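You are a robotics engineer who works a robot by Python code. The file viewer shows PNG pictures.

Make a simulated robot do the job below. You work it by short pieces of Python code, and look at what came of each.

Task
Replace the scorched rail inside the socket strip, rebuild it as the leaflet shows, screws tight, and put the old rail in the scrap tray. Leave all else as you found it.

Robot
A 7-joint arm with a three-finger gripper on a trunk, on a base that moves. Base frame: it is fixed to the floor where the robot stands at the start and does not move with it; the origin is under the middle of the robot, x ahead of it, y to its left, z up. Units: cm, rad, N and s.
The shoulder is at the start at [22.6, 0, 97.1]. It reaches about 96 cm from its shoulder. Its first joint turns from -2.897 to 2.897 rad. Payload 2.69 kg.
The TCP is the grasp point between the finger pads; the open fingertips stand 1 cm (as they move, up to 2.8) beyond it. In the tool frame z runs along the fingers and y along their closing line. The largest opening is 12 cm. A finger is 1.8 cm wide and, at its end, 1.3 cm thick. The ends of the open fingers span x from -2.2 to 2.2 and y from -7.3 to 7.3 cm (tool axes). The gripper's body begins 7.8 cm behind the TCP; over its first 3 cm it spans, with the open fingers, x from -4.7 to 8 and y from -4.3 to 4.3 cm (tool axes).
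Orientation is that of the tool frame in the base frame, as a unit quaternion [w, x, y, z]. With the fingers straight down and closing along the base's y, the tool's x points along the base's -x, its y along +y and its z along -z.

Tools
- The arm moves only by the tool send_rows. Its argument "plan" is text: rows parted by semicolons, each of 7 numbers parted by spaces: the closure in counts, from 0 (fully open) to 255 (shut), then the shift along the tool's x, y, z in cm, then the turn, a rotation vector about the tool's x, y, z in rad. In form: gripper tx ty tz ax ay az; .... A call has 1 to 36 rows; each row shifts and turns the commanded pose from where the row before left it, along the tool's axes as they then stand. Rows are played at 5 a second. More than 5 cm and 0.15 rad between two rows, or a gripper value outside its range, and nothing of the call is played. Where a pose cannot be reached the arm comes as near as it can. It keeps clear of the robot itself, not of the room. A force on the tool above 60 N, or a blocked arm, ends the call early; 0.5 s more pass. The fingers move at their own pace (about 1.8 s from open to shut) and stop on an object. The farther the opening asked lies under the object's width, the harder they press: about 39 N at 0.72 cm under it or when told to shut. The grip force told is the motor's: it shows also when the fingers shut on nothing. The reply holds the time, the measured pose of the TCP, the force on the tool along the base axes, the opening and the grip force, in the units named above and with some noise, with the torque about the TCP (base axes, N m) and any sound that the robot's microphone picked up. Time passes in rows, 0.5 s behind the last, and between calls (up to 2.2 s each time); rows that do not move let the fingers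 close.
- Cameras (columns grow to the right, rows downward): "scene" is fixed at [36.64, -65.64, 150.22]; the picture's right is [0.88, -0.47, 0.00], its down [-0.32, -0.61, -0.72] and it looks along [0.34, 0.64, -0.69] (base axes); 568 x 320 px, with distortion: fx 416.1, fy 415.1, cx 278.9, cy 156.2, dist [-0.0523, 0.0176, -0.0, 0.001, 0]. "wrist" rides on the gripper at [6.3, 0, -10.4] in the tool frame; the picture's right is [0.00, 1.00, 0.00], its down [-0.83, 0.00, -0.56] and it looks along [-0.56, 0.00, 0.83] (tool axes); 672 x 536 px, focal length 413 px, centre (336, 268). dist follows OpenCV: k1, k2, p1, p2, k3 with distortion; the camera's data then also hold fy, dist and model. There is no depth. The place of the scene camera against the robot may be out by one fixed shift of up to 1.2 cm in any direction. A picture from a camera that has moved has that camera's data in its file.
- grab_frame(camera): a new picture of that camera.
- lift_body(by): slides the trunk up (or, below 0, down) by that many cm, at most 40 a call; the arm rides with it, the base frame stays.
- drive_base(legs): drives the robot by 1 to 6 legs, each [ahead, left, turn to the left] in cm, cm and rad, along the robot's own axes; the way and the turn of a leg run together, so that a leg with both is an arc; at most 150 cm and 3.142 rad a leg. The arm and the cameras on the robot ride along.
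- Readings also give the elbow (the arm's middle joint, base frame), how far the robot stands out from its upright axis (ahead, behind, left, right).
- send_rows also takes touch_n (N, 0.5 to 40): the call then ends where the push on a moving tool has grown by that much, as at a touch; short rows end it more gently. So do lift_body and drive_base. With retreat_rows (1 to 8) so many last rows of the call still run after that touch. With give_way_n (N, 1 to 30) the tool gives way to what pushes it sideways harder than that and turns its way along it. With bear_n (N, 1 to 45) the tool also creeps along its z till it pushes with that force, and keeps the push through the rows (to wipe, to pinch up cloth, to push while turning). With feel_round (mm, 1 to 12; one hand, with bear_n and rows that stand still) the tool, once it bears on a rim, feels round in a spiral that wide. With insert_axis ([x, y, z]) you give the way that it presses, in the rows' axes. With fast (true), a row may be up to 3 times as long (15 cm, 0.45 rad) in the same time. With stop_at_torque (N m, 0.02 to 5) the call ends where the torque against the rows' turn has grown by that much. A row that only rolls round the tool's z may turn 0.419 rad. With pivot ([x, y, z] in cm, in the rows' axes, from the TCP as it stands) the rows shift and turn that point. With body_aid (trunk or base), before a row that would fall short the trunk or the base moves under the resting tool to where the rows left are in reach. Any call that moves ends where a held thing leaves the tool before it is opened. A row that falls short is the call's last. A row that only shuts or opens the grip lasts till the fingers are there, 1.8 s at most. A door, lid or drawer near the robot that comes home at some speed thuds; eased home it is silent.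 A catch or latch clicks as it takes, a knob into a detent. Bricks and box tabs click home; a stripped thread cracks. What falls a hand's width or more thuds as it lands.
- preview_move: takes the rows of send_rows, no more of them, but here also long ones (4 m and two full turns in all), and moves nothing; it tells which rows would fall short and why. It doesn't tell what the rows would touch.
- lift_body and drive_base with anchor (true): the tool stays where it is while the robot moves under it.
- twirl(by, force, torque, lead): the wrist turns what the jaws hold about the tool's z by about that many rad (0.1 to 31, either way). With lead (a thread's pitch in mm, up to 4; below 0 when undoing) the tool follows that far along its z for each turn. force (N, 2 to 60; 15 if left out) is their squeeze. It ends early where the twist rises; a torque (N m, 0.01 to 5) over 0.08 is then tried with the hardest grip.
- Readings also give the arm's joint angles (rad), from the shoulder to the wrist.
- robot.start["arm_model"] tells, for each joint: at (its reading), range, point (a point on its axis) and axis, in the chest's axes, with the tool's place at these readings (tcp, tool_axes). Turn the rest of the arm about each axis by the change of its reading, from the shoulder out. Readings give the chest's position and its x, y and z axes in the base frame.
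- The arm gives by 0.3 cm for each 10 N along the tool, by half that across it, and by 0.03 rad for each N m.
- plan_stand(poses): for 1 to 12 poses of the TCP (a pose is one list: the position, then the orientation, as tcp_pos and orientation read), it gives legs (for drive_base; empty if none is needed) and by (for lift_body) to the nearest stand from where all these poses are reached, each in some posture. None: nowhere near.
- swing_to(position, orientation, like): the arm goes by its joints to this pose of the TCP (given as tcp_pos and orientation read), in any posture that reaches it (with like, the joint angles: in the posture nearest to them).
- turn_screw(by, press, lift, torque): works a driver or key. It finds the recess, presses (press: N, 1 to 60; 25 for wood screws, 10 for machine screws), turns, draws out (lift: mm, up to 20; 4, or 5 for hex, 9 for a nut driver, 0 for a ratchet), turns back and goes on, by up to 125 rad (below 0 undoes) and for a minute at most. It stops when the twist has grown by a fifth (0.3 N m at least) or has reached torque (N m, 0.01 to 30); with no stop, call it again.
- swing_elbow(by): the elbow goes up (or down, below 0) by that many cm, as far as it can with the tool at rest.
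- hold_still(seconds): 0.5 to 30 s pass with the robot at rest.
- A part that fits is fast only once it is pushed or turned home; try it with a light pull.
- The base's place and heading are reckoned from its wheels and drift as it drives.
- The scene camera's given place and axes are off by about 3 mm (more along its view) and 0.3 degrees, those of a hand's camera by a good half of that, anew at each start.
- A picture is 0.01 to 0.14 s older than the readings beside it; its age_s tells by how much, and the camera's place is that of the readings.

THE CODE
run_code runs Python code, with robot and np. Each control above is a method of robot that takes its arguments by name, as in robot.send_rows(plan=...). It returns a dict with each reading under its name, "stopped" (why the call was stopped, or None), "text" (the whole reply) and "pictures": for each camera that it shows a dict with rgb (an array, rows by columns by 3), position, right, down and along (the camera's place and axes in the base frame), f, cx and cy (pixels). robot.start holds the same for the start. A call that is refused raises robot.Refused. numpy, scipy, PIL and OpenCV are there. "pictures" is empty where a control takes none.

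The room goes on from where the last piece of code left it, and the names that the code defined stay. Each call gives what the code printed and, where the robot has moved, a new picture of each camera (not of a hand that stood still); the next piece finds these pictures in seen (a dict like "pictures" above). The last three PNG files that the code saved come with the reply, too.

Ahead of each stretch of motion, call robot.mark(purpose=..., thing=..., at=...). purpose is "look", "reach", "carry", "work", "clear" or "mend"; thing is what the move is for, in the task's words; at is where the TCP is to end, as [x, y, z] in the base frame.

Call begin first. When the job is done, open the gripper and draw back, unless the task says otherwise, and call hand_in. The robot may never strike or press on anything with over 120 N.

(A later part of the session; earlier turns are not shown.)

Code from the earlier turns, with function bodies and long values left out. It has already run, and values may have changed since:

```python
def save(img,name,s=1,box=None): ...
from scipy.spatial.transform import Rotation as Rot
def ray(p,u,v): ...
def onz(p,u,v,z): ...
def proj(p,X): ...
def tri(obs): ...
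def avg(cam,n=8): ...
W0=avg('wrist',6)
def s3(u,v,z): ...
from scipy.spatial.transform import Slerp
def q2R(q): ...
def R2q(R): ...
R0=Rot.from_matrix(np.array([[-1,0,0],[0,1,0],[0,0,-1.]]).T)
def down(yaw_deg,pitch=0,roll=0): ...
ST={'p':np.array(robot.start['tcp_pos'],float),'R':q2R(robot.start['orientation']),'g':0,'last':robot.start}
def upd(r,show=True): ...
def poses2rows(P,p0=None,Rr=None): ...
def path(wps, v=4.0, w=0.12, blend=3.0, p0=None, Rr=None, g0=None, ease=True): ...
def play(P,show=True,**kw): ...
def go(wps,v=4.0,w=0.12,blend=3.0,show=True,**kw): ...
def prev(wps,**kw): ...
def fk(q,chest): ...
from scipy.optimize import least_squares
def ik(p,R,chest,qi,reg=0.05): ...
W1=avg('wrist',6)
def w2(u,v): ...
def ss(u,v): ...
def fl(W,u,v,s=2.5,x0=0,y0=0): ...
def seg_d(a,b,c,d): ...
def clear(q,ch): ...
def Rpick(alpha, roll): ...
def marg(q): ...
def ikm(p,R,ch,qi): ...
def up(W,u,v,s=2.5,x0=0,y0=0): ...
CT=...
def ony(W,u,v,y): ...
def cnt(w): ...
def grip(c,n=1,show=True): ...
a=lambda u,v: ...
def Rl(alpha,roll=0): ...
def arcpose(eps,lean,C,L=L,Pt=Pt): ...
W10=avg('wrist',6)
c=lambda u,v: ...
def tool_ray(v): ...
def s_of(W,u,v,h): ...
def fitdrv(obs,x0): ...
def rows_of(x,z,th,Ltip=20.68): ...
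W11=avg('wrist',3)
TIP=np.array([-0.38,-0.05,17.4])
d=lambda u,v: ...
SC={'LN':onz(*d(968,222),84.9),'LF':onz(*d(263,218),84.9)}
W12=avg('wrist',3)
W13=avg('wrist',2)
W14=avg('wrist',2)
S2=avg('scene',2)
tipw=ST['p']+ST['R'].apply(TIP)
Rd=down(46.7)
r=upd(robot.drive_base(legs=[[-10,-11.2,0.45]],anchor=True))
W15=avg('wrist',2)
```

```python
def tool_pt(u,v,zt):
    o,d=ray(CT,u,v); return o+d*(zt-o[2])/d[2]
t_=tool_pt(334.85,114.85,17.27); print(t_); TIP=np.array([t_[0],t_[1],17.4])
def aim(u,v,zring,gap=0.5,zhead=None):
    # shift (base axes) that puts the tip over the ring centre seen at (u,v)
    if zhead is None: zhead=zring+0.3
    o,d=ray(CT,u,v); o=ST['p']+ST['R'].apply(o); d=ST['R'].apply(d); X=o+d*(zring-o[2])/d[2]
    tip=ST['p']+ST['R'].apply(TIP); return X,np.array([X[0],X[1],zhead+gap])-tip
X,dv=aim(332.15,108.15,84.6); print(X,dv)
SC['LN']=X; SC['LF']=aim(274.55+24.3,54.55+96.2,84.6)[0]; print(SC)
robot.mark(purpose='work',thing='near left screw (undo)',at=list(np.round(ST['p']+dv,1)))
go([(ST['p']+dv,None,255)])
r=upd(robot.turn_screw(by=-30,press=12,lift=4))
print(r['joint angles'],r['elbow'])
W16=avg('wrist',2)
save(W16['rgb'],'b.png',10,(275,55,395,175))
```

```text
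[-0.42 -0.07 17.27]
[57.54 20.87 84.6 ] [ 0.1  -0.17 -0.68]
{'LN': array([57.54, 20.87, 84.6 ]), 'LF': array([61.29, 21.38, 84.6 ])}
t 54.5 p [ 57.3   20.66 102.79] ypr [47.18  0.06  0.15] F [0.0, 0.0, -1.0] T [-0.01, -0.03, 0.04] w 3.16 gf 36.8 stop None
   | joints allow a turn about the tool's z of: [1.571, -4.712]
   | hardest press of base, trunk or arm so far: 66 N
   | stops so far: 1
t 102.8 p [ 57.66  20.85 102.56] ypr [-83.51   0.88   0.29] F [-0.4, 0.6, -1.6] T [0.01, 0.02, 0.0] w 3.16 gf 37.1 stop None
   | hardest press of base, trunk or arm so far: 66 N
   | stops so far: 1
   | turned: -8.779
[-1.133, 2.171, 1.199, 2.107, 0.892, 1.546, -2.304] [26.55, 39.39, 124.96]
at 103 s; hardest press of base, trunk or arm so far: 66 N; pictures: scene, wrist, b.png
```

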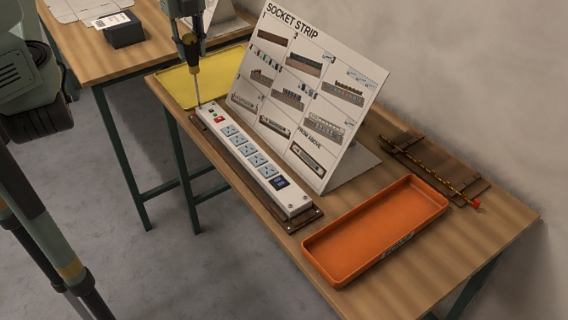

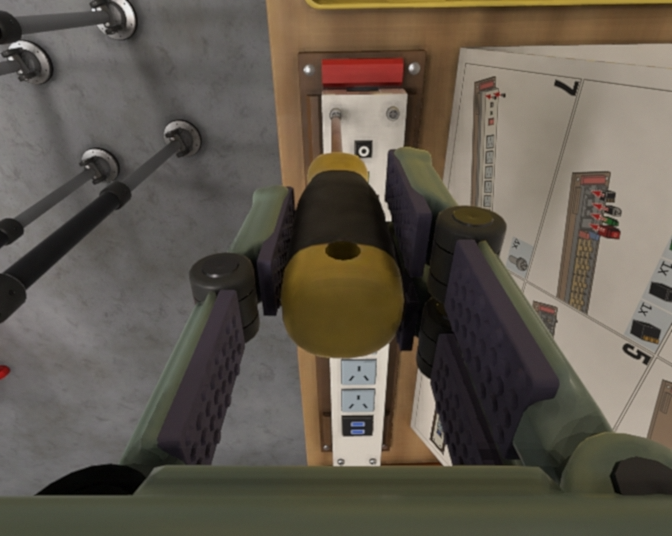

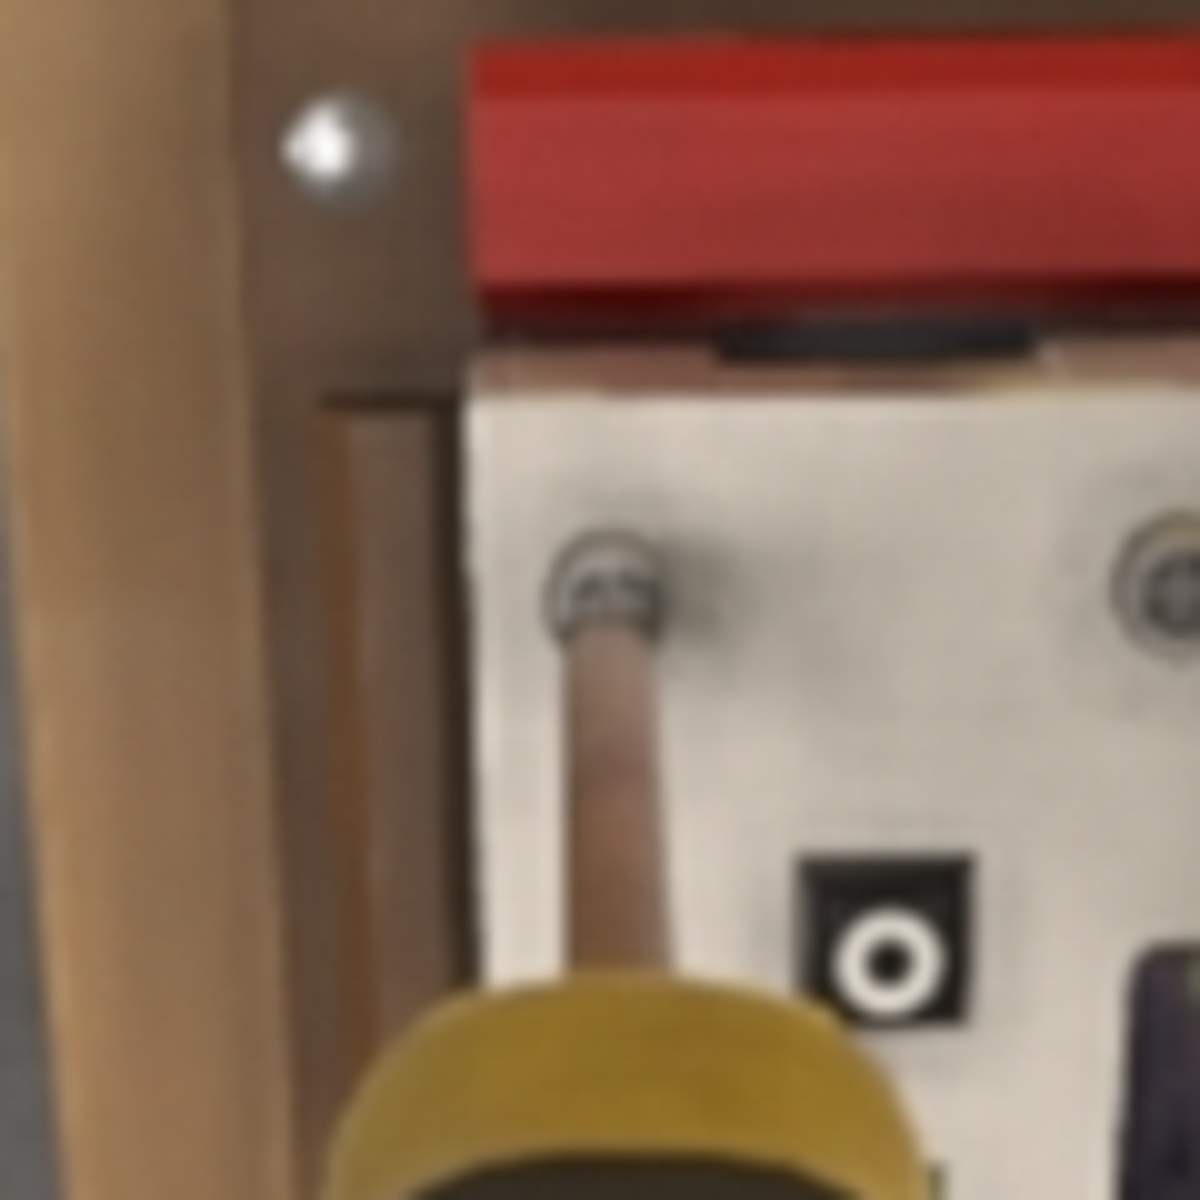

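```python
import time
def ts(by,press=12,lift=4,**kw):
    t0=time.time(); r=robot.turn_screw(by=by,press=press,lift=lift,**kw); upd(r,False)
    e=(ST['R']*R0.inv()).as_euler('ZYX',degrees=True)
    print('t',r['time_s'],'tip',ST['p']+ST['R'].apply(TIP),'ypr',e,'turned',r.get('turned'),'stop',r['stopped'],'q',r['joint angles'],'wall',round(time.time()-t0))
    known=('time_s','tcp_pos','orientation','wrist_force','torque:','gripper_width','grip_force','joint angles','elbow','trunk travel','robot x, y','stands out','chest ','turned','stops so','joints allow')
    for l in r['text'].split('\n'):
        if l.strip() and not l.startswith(known) and l.strip()!='hardest press of base, trunk or arm so far: 66 N': print('   |',l)
    return r
print(ST['p']+ST['R'].apply(TIP))
r=ts(-40)
W17=avg('wrist',2)
save(W17['rgb'],'b.png',10,(275,55,395,175))
```

```text
[57.69 20.7  85.16]
t 157.9 tip [57.09 20.88 84.6 ] ypr [-75.21   1.28  -0.41] turned -16.389 stop None q [-1.14, 2.173, 1.21, 2.121, 0.89, 1.545, -2.447] wall 57
at 158 s; hardest press of base, trunk or arm so far: 66 N; pictures: scene, wrist, b.png
```

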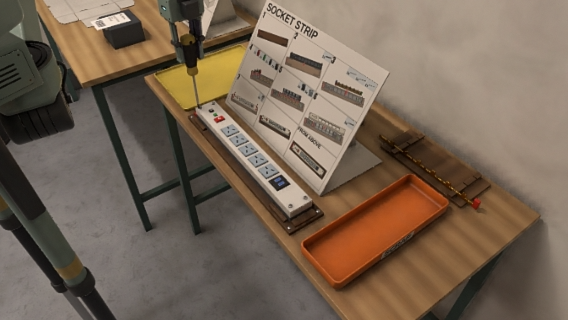

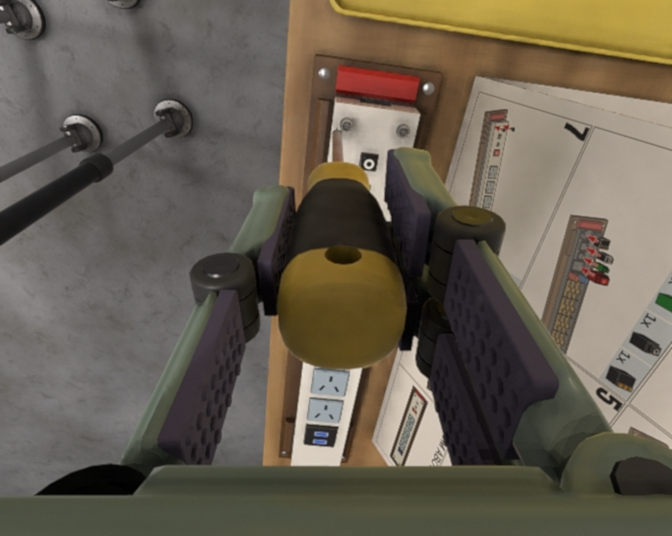

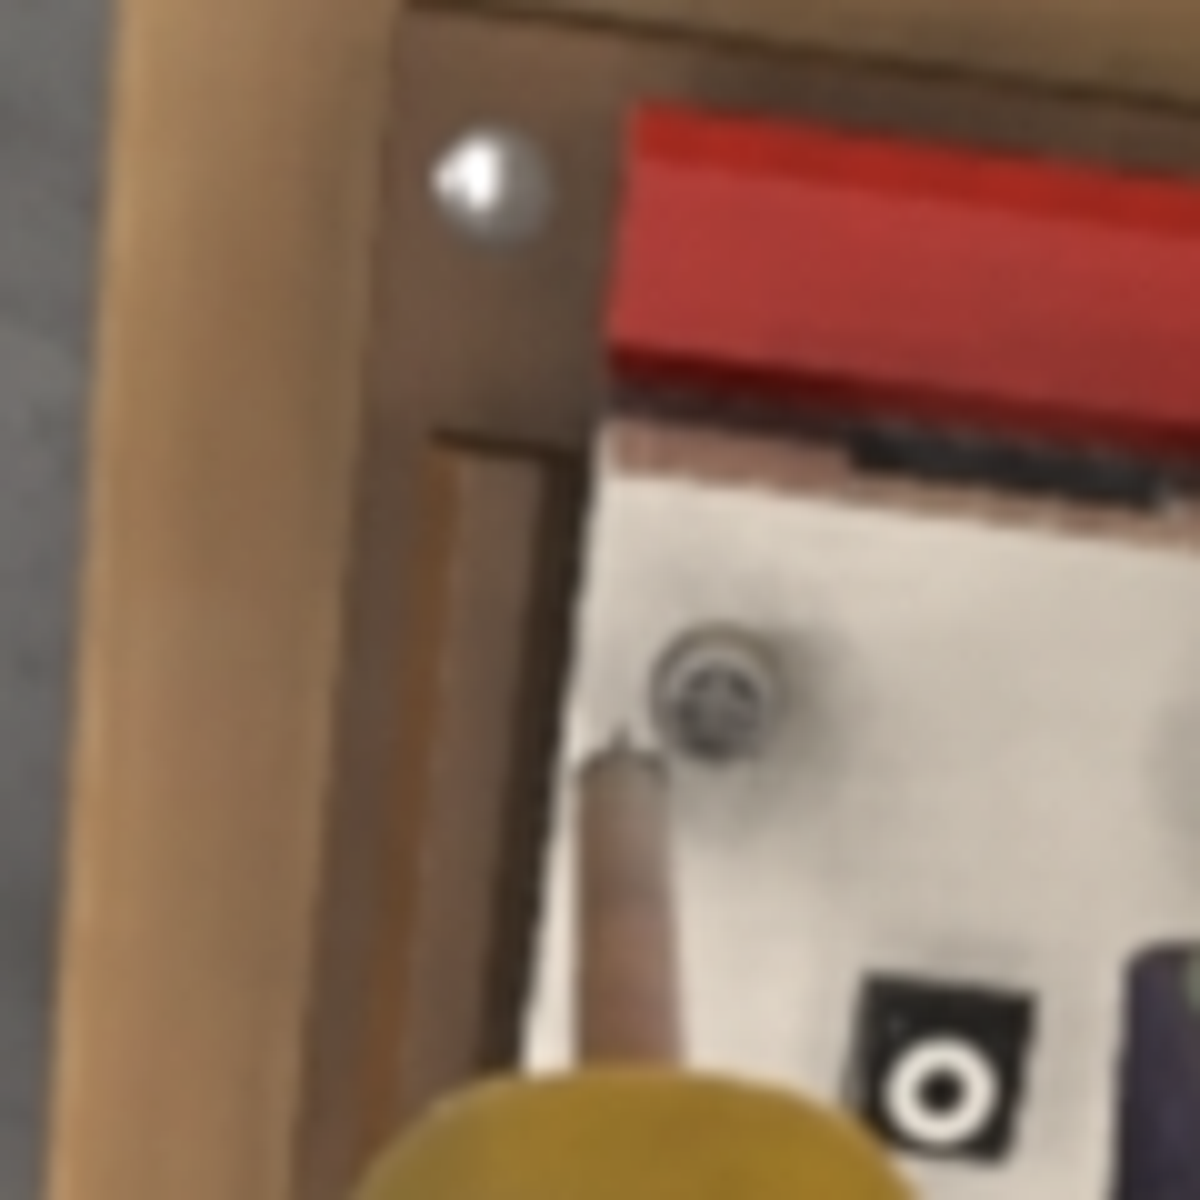

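```python
save(W17['rgb'],'a.png',3,(236,0,436,400))
save(W16['rgb'],'b.png',3,(236,0,436,400))
S3=avg('scene',3); save(S3['rgb'],'c.png',12,(160,30,240,125))
print(r['text'])
```

```text
time_s: 157.9
tcp_pos: [57.27, 20.96, 102.0]
orientation: [-0.011, 0.61, 0.792, 0.004]
wrist_force: [-0.1, -0.6, -1.0]
torque: [0.04, 0.01, -0.03]
gripper_width: 3.13
grip_force: 36.6
joint angles: [-1.14, 2.173, 1.21, 2.121, 0.89, 1.545, -2.447]
elbow: [26.6, 39.01, 124.8]
trunk travel left (down, up): [-61.2, 0.1]
robot x, y, heading: [3.41, 0.05, 0.466]
stands out: [62.1, 30.6, 32.3, 30.6]
chest position: [15.0, 5.66, 103.5]
chest axes: [[0.8957, 0.4447, -0.0002], [-0.4447, 0.8957, 0.0001], [0.0002, 0.0, 1.0]]
hardest press of base, trunk or arm so far: 66 N
stops so far: 1
turned: -16.389
at 158 s; hardest press of base, trunk or arm so far: 66 N; pictures: a.png, b.png, c.png
```

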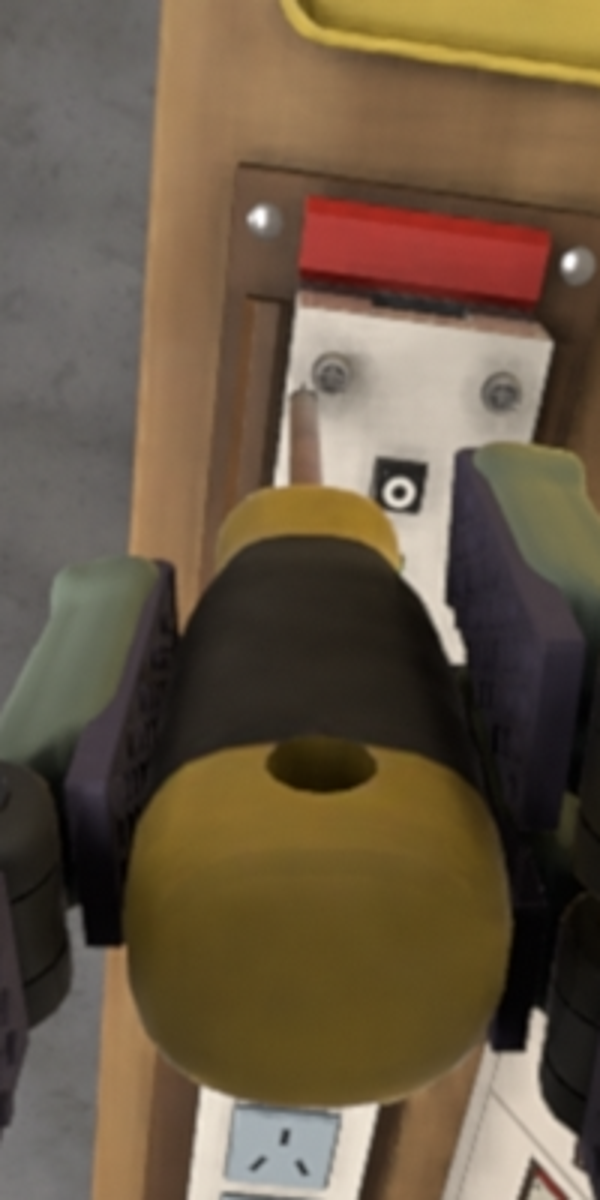

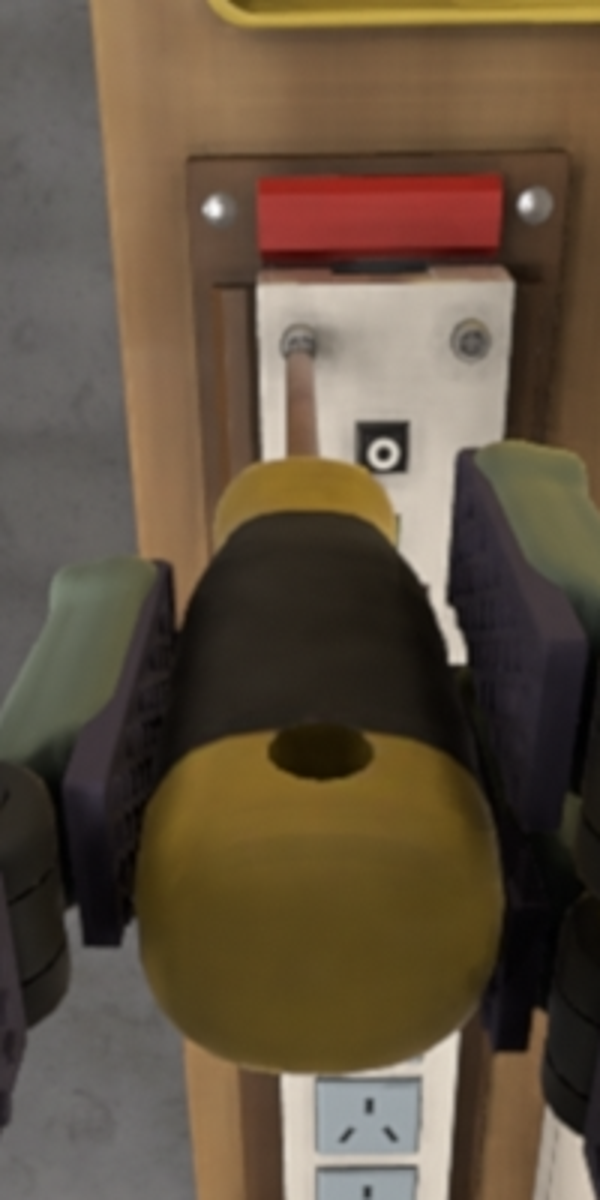

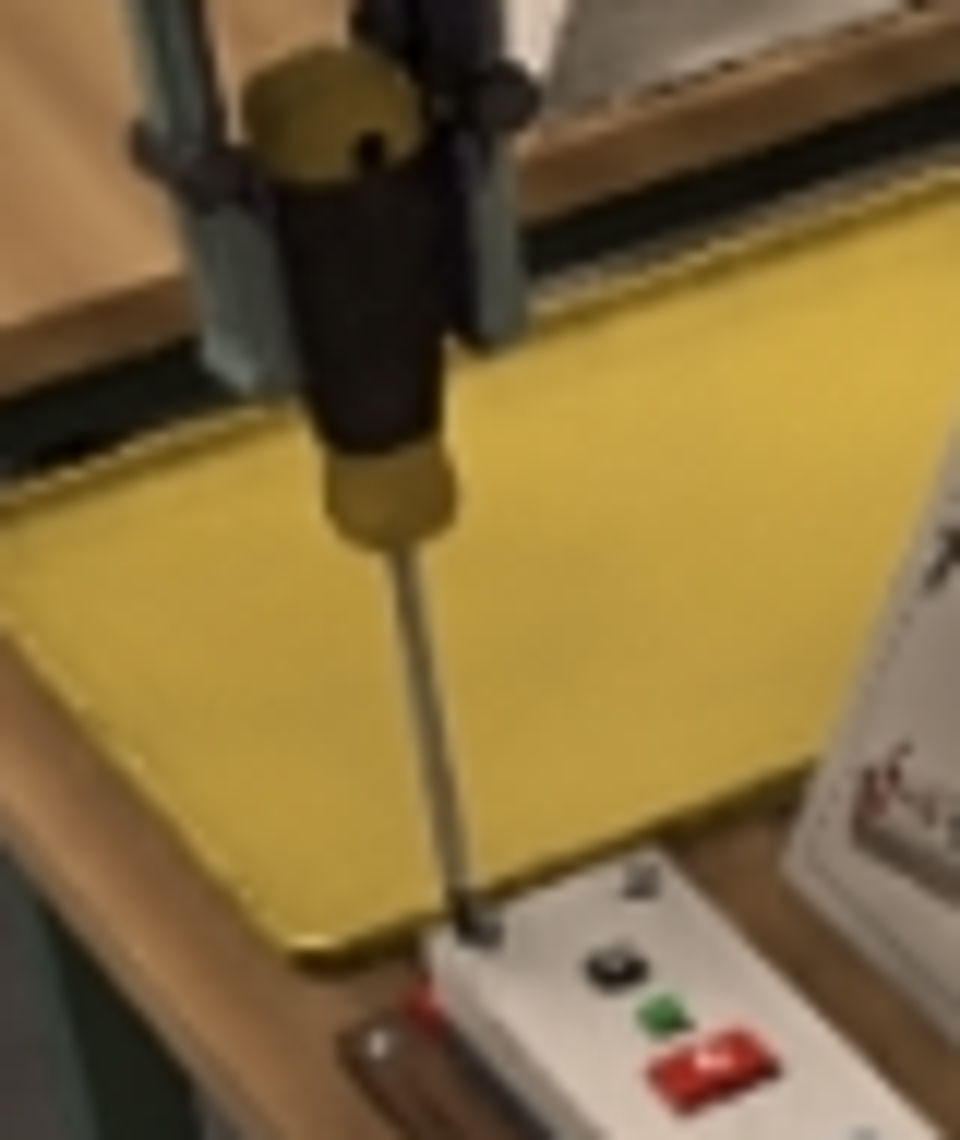

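```python
fitdrv(dict(rear=243,black=170.5,knob=152,butt=358,tip=114.5,wid=119),[0,1.7,.05])
fitdrv(dict(rear=246.7,black=178,knob=161.7,butt=368,tip=127.3,wid=125.5),[0,1.7,.05])
# strip-end features in all views
def crop(W,name,c,half=70,s=8):
    x0=int(c[0]-half);y0=max(0,int(c[1]-half)); save(W['rgb'],name,s,(x0,y0,x0+2*half,y0+2*half)); print(name,x0,y0)
crop(W15,'a.png',(320,115)); crop(W16,'b.png',(362,105)); crop(W17,'c.png',(375,115))
```

```text
x,z [-0.5   1.63] deg 0.11040366312278287 res [ 0.19 -1.9   0.05  0.73  0.9  -1.17] tip [-0.47 17.31]
x,z [-0.48  1.11] deg -2.54915177757395 res [ 0.05 -1.86 -0.99  1.21  1.54 -1.85] tip [-1.18 16.78]
a.png 250 45
b.png 292 35
c.png 305 45
at 158 s; hardest press of base, trunk or arm so far: 66 N; pictures: a.png, b.png, c.png
```

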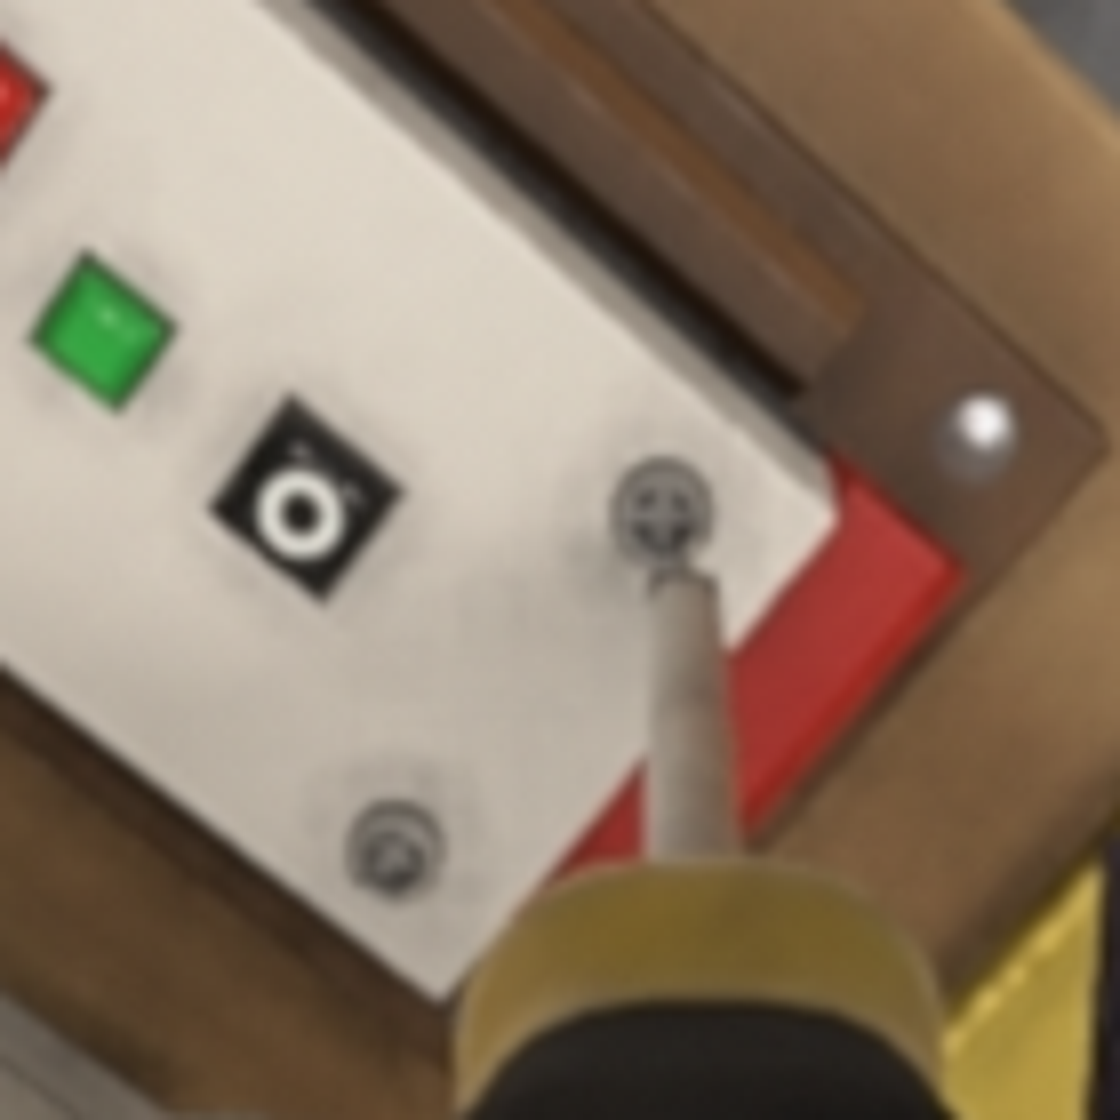

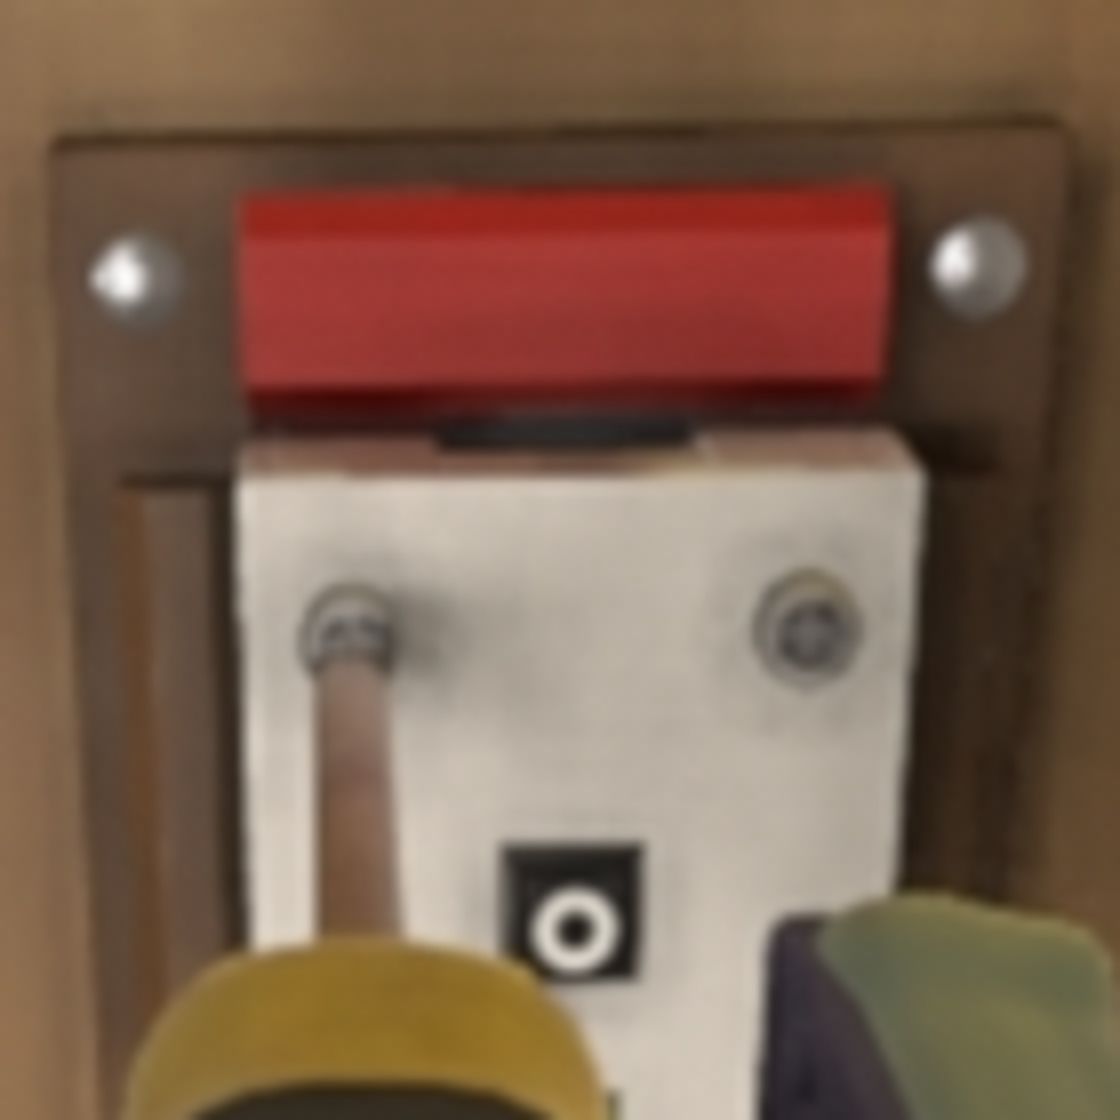

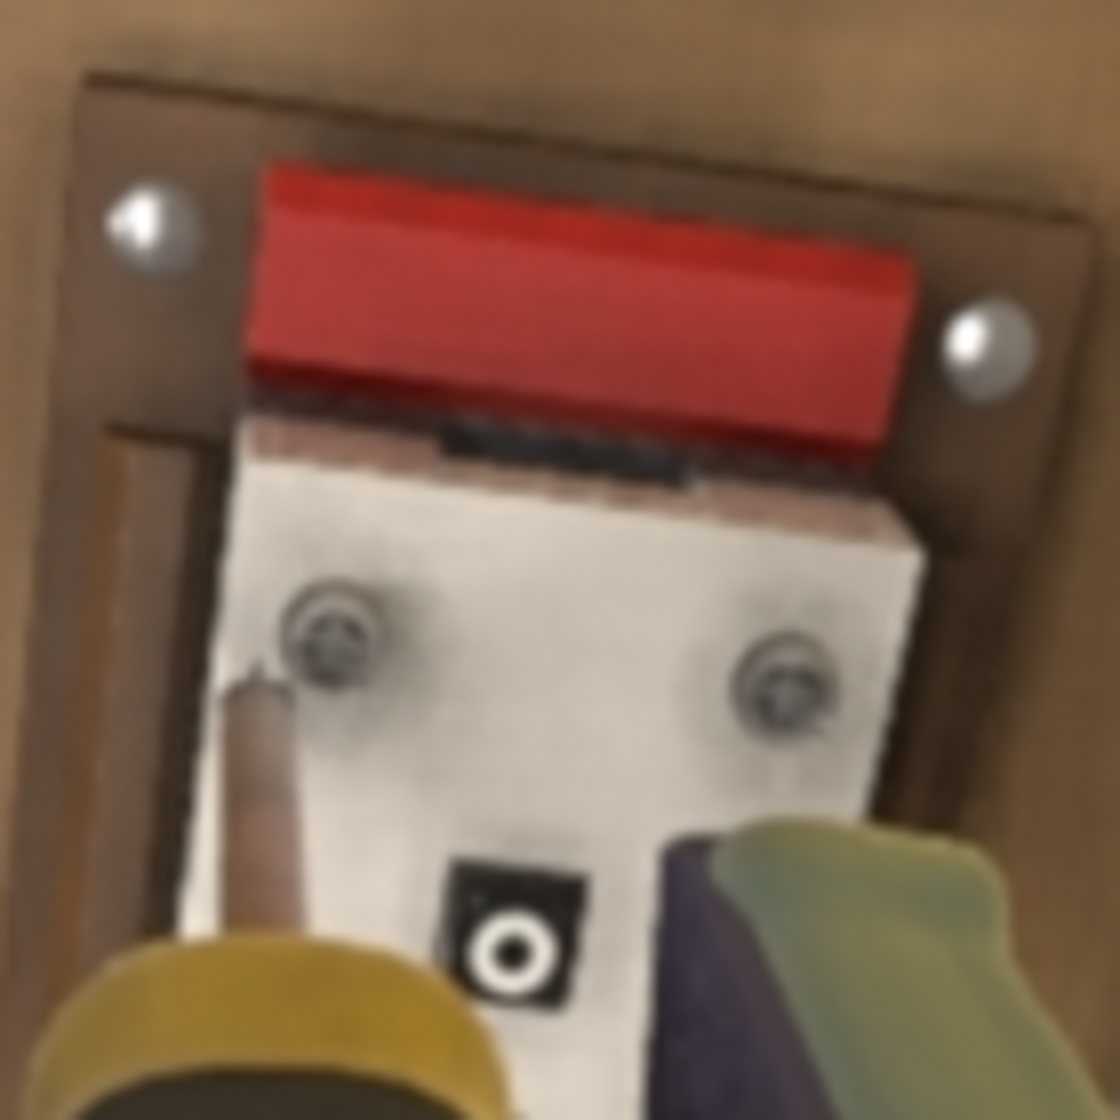

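```python
OBS=[]
def addobs(W,stand,x0,y0,s,d):
    OBS.append((W,stand,{k:np.array([x0+(u+.5)/s-.5,y0+(v+.5)/s-.5]) for k,(u,v) in d.items()}))
addobs(W15,3,250,45,8,dict(ring=(300,513),LF=(394,848),LN=(661,510),cn=(838,517),cf=(440,1003),rn=(975,437),bn=(1108,447),green=(104,333)))
addobs(W16,3,292,35,8,dict(ring=(574,929),LF=(807,629),cn=(240,478),cf=(923,468),rn=(137,280),rf=(980,266),bn=(50,152),bf=(1072,138)))
addobs(W17,3,305,45,8,dict(ring=(513,953),LF=(786,687),cn=(238,461),cf=(925,549),rn=(156,228),rf=(989,349),bn=(82,88),bf=(1098,230)))
addobs(W13,2,285,55,10,dict(ring=(211,177),LN=(506,561),cn=(637,744),rn=(736,779),bn=(829,905)))
addobs(W12,2,285,55,10,dict(ring=(233,227),LN=(527,607),cn=(658,785),rn=(753,817),bn=(838,944)))
addobs(W14,2,285,55,10,dict(ring=(30,611),LN=(503,603),LF=(147,1046),cn=(732,618),rn=(908,528),bn=(1081,540)))
addobs(W11,2,285,45,10,dict(LN=(967,220),LF=(263,217),cn=(1112,457),cf=(110,453)))
addobs(W10,2,186,0,4,dict(LN=(801,57),LF=(499,54),cn=(864,165),cf=(437,161),rn=(889,227),rf=(398,223),bn=(928,301),bf=(353,296)))
addobs(W0,0,290,215,8,dict(bn=(1107,146),bf=(1108,988),rn=(973,254),cn=(895,601),cf=(918,1148),ring=(442,974),LN=(736,727),LF=(765,1094)))
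addobs(W1,0,290,175,8,dict(bn=(980,143),bf=(1000,910),rn=(873,238),cn=(803,497),cf=(828,1000),ring=(428,829),LN=(669,606),LF=(698,944)))
def camR(W): 
    M=np.array([W['right'],W['down'],W['along']]).T; u_,_,vt=np.linalg.svd(M); return u_@vt
def BA(OBS,ref=3,fix=None):
    names=sorted({k for _,_,d in OBS for k in d}); stands=sorted({s for _,s,_ in OBS}-{ref})
    X0=np.array([tri([(W,*d[k]) for W,_,d in OBS if k in d])[0] for k in names])
    nv=len(OBS)
    def unpack(x): return x[:6],x[6:6+3*len(stands)].reshape(-1,3),x[6+3*len(stands):6+3*len(stands)+6*nv].reshape(-1,6),x[6+3*len(stands)+6*nv:].reshape(-1,3)
    def cam(i,he,sd,vn):
        W,s,_=OBS[i]; Rm=camR(W); p=W['position']+Rm@he[:3]+vn[i,:3]; Rm=Rot.from_rotvec(vn[i,3:]).as_matrix()@Rm@Rot.from_rotvec(he[3:]).as_matrix()
        if s!=ref:
            t=sd[stands.index(s)]; Rz=Rot.from_rotvec([0,0,t[2]]).as_matrix(); c0=np.array([60,0,0]); p=Rz@(p-c0)+c0+[t[0],t[1],0]; Rm=Rz@Rm
        return dict(position=p,right=Rm[:,0],down=Rm[:,1],along=Rm[:,2],f=W['f'],cx=336.,cy=268.)
    def f(x):
        he,sd,vn,X=unpack(x); out=[he[:3]/0.13,he[3:]/0.003,(sd/[0.6,0.6,0.01]).ravel(),(vn/([0.05]*3+[0.002]*3)).ravel()]
        for i,(W,s,d) in enumerate(OBS):
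            c_=cam(i,he,sd,vn)
            for k,uv in d.items(): out.append((proj(c_,X[names.index(k)])-uv)/0.3)
        return np.concatenate(out)
    s=least_squares(f,np.r_[np.zeros(6+3*len(stands)+6*nv),X0.ravel()])
    he,sd,vn,X=unpack(s.x); cov=np.linalg.inv(s.jac.T@s.jac)
    print('cost',2*s.cost,'n',len(s.fun)-len(s.x),'he',he[:3],np.degrees(he[3:]),'sd',np.sqrt(np.diag(cov))[:3]); print('stands',stands,sd)
    return he,dict(zip(names,X)),[cam(i,he,sd,vn) for i in range(nv)],vn
he,PT,CAMS,vn=BA(OBS)
for k,v in PT.items(): print(k,v)
print(vn[:,:3],np.degrees(vn[:,3:]))
a_=0.5938
def mkCT(he,ang=np.arctan2(0.5565,0.8308)):
    Rm=np.array([[0,1,0],[-np.cos(ang),0,-np.sin(ang)],[-np.sin(ang),0,np.cos(ang)]]).T
    p=np.array([6.3,0,-10.4])+Rm@he[:3]; Rm=Rm@Rot.from_rotvec(he[3:]).as_matrix()
    return dict(position=p,right=Rm[:,0],down=Rm[:,1],along=Rm[:,2],f=412.9,cx=336.,cy=268.)
CT2=mkCT(he); print(CT2)
print(proj(CT,[0,0,17]),proj(CT2,[0,0,17]))
for i,uv in [(1,(349,637,292,35)),(2,(332,636,305,45))]:
    o,d_=ray(CAMS[i],uv[2]+(uv[0]+.5)/8-.5,uv[3]+(uv[1]+.5)/8-.5); t=((PT['LN']-o)[:2]@d_[:2])/(d_[:2]@d_[:2]); print('LN ring height',o+t*d_-PT['LN'])
```

```text
code39:35: RuntimeWarning: invalid value encountered in sqrt
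  print('cost',2*s.cost,'n',len(s.fun)-len(s.x),'he',he[:3],np.degrees(he[3:]),'sd',np.sqrt(np.diag(cov))[:3]); print('stands',stands,sd)
cost 108.86096938931331 n 106 he [-0.03 -0.09 -0.06] [-0.01  0.03 -0.01] sd [0.06 0.09 0.11]
stands [0, 2] [[-0.03  0.42  0.  ]
 [ 0.13  0.45  0.01]]
LF [61.63 21.14 84.24]
LN [57.84 20.63 84.23]
bf [63.69 24.79 80.83]
bn [54.85 23.61 80.78]
cf [62.35 22.46 84.15]
cn [56.77 21.72 84.13]
green [ 1002.08    84.78 -3857.3 ]
rf [63.1  23.67 80.82]
ring [60.06 18.5  84.57]
rn [55.73 22.69 80.93]
[[ 0.01 -0.02  0.04]
 [ 0.01 -0.04  0.03]
 [-0.02  0.06 -0.08]
 [-0.    0.04 -0.  ]
 [-0.01 -0.   -0.01]
 [ 0.02  0.01  0.02]
 [-0.02  0.04  0.03]
 [ 0.01 -0.09  0.04]
 [-0.04 -0.   -0.05]
 [ 0.04  0.   -0.03]] [[-0.03 -0.    0.01]
 [-0.05 -0.03  0.08]
 [ 0.07 -0.04 -0.12]
 [ 0.1  -0.03 -0.01]
 [-0.04  0.03  0.03]
 [-0.02 -0.02  0.03]
 [ 0.1   0.05  0.04]
 [-0.01  0.   -0.07]
 [-0.02  0.09 -0.01]
 [-0.04  0.02  0.02]]
{'position': array([  6.41,  -0.03, -10.4 ]), 'right': array([ 0.,  1., -0.]), 'down': array([-0.83,  0.  , -0.56]), 'along': array([-0.56,  0.  ,  0.83]), 'f': 412.9, 'cx': 336.0, 'cy': 268.0}
[336.   109.02] [336.25 112.31]
LN ring height [-0.02 -0.    0.02]
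LN ring height [0.01 0.   0.35]
at 158 s; hardest press of base, trunk or arm so far: 66 N; pictures: none, as the robot has not moved
```

```python
CT=CT2
fitdrv(dict(rear=246.7,black=178,knob=161.7,butt=368,tip=127.3,wid=125.5),[0,1.7,.05])
TIP=tool_pt(336.7,127.3,17.25); print(TIP)
def truecam(W):
    Rm=camR(W); p=W['position']+Rm@he[:3]; Rm=Rm@Rot.from_rotvec(he[3:]).as_matrix()
    o=dict(W); o.update(position=p,right=Rm[:,0],down=Rm[:,1],along=Rm[:,2]); return o
def look(n=2): return truecam(avg('wrist',n))
def fused():
    # tool pose from the readings and the camera's own reading
    W=avg('wrist',1); ang=np.arctan2(0.5565,0.8308)
    Rc=np.array([[0,1,0],[-np.cos(ang),0,-np.sin(ang)],[-np.sin(ang),0,np.cos(ang)]]).T
    R=Rot.from_matrix(camR(W)@Rc.T); p=W['position']-R.apply([6.3,0,-10.4])
    return p,R
pf,Rf=fused(); print(pf,ST['p'],np.degrees((Rf*ST['R'].inv()).as_rotvec()))
save(W17['rgb'],'a.png',24,(326,104,366,144))
save(W16['rgb'],'b.png',24,(316,94,356,134))
```

```text
x,z [-0.33  1.14] deg -2.3696179697087247 res [ 0.05 -1.86 -0.99  1.21  1.54 -1.85] tip [-0.98 16.8 ]
[-1.    0.03 17.25]
[ 57.27  20.83 101.98] [ 57.27  20.96 102.  ] [-0.06  0.06  0.21]
at 158 s; hardest press of base, trunk or arm so far: 66 N; pictures: a.png, b.png
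```

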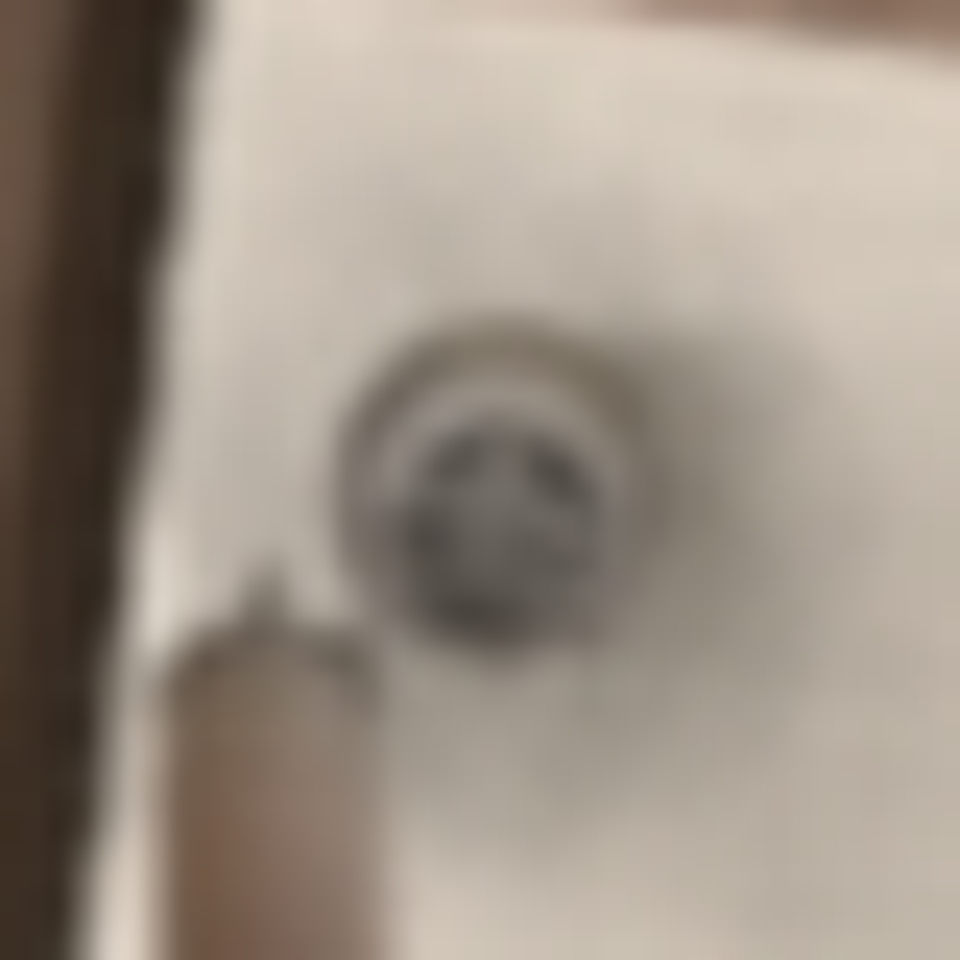

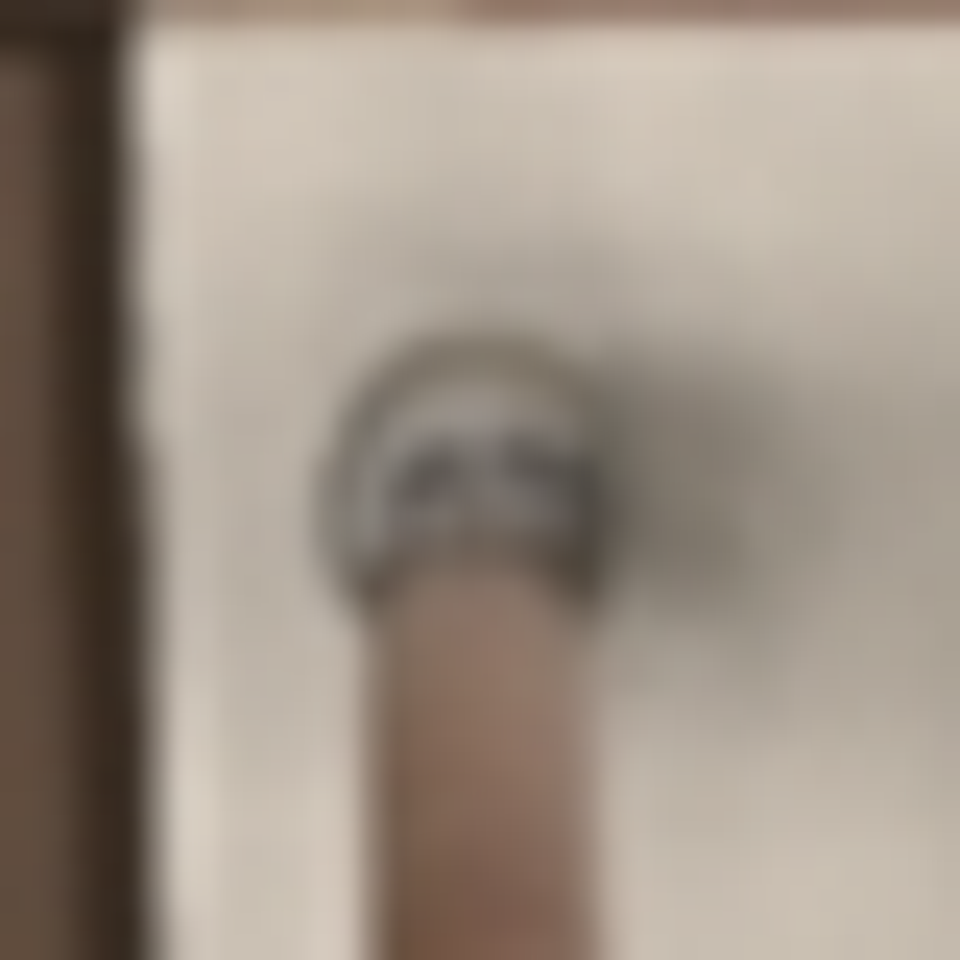

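```python
def sync():
    pf,Rf=fused(); ST['p']=(ST['p']+pf)/2; ST['R']=Rot.concatenate([ST['R'],Rf]).mean()
def fmt(g,t=(0,0,0),a=(0,0,0)): return '%d %.4f %.4f %.4f %.5f %.5f %.5f'%(g,*t,*a)
def rollrows(ang,g=255,step=0.415,dz=0):
    n=int(np.ceil(abs(ang)/step)); return [fmt(g,(0,0,dz/n),(0,0,ang/n))]*n
def tipmove(tip_to,R_to,n=1,g=255):
    t0=ST['p']+ST['R'].apply(TIP); sl=Slerp([0,1],Rot.concatenate([ST['R'],R_to]))
    return poses2rows([(t0+(tip_to-t0)*k/n,sl(k/n),g) for k in range(1,n+1)],p0=t0)
def send(rows,show=True,**kw):
    r=robot.send_rows(plan='; '.join(rows),**kw); upd(r,False); sync()
    if show: rep(r)
    return r
def rep(r):
    e=(ST['R']*R0.inv()).as_euler('ZYX',degrees=True)
    print('t',r['time_s'],'p',ST['p'],'tip',ST['p']+ST['R'].apply(TIP),'ypr',e,'F',r.get('mean force',r['wrist_force']),'T',r['torque'],'w',r['gripper_width'],'gf',r['grip_force'],'q',np.array(r['joint angles']),'stop',r['stopped'])
    known=('time_s','tcp_pos','orientation','wrist_force','torque:','gripper_width','grip_force','joint angles','elbow','trunk travel','robot x, y','stands out','chest ','turned','stops so','joints allow','mean force')
    for l in r['text'].split('\n'):
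        if l.strip() and not l.startswith(known) and l.strip()!='hardest press of base, trunk or arm so far: 66 N': print('   |',l)
sync()
yaw=(ST['R']*R0.inv()).as_euler('ZYX',degrees=True)[0]
t0=ST['p']+ST['R'].apply(TIP); print(t0,yaw)
robot.mark(purpose='mend',thing='driver tip back onto the near left screw',at=[57.3,20.6,102.8])
tgt=np.array([PT['LN'][0],PT['LN'][1],85.5])
rows=[fmt(255,ST['R'].inv().apply([0,0,85.5-t0[2]]))]
ST['p']=ST['p']+[0,0,85.5-t0[2]]
rows+=tipmove(tgt,down(yaw),1)+rollrows(np.radians(360+yaw-0))
r=send(rows,pivot=list(TIP))
W18=look(); save(W18['rgb'],'a.png',16,(306,90,366,150))
```

```text
[57.33 20.26 84.72] -75.10732327418206
Traceback (most recent call last):
  File "code41", line 28, in <module>
    r=send(rows,pivot=list(TIP))
  File "code41", line 11, in send
    r=robot.send_rows(plan='; '.join(rows),**kw); upd(r,False); sync()
Refused: row 3 steps farther than a row can; nothing moved
at 158 s; hardest press of base, trunk or arm so far: 66 N; pictures: scene, wrist
```

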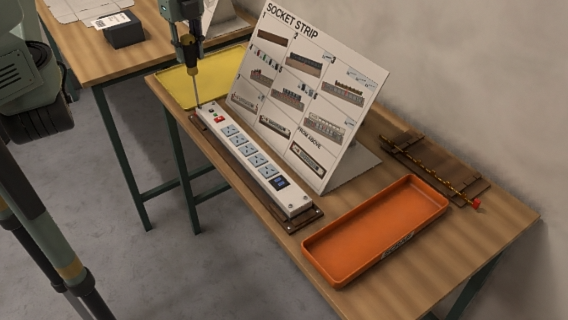

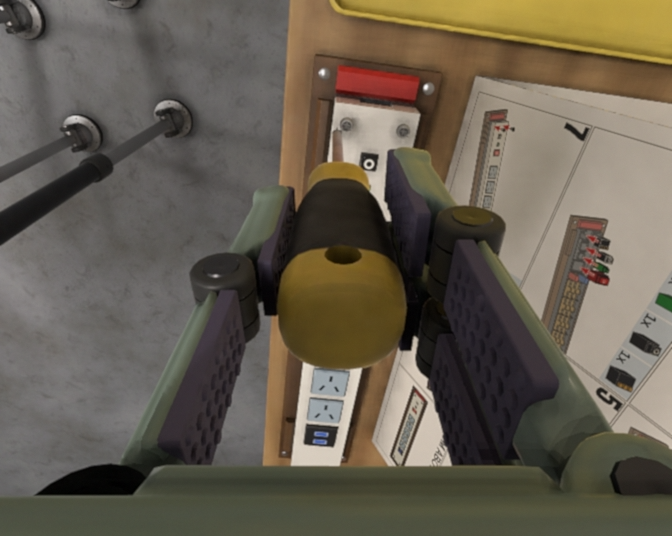

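```python
ST['p']=np.array(ST['last']['tcp_pos']); ST['R']=q2R(ST['last']['orientation']); sync()
bad='255 0 0 -40 0 0 0'
for row,kw in [('255 0 0 0 0 0 0.41',{}),('255 0 0 0.01 0 0 0.41',{}),('255 0.05 0 0 0 0 0.41',{}),('255 0.15 0 0 0 0 0.41',{}),('255 0 0 0 0 0 0.41',dict(pivot=[0,0,17])),('255 0 0 0 0 0 0.41',dict(pivot=[-0.3,0,17])),('255 0 0 0 0 0 0.44',dict(pivot=[-1,0,17],fast=True)),('255 0 0 0 0 0 0.8',dict(fast=True))]:
    try: robot.send_rows(plan=row+'; '+bad,**kw)
    except robot.Refused as e: print(row,kw,e)
```

```text
255 0 0 0 0 0 0.41 {} row 2 steps farther than a row can; nothing moved
255 0 0 0.01 0 0 0.41 {} row 2 steps farther than a row can; nothing moved
255 0.05 0 0 0 0 0.41 {} row 2 steps farther than a row can; nothing moved
255 0.15 0 0 0 0 0.41 {} row 2 steps farther than a row can; nothing moved
255 0 0 0 0 0 0.41 {'pivot': [0, 0, 17]} row 2 steps farther than a row can; nothing moved
255 0 0 0 0 0 0.41 {'pivot': [-0.3, 0, 17]} row 2 steps farther than a row can; nothing moved
255 0 0 0 0 0 0.44 {'pivot': [-1, 0, 17], 'fast': True} row 2 steps farther than a row can; nothing moved
255 0 0 0 0 0 0.8 {'fast': True} row 1 steps farther than a row can; nothing moved
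at 158 s; hardest press of base, trunk or arm so far: 66 N; pictures: scene, wrist
```

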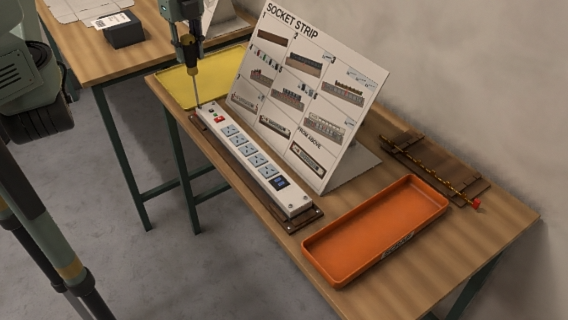

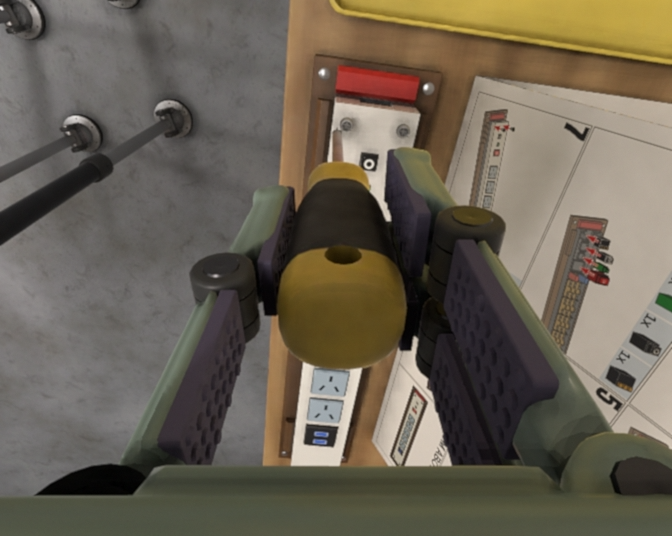

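```python
yaw=(ST['R']*R0.inv()).as_euler('ZYX',degrees=True)[0]
t0=ST['p']+ST['R'].apply(TIP)
pend=tgt-down(0).apply(TIP)
rows=poses2rows([(ST['p']+[0,0,85.5-t0[2]],ST['R'],255),(pend,down(yaw),255)])+rollrows(np.radians(360+yaw-0))
r=send(rows)
W18=look(); save(W18['rgb'],'a.png',16,(306,90,366,150))
```

```text
t 161.2 p [ 56.68  20.58 102.55] tip [57.68 20.66 85.3 ] ypr [-0.11  0.03  0.17] F [0.4, 0.0, -0.6] T [-0.04, -0.05, -0.02] w 3.13 gf 35.4 q [-1.    1.87  1.06  2.13  1.03  1.82  2.34] stop None
at 161 s; hardest press of base, trunk or arm so far: 66 N; pictures: scene, wrist, a.png
```

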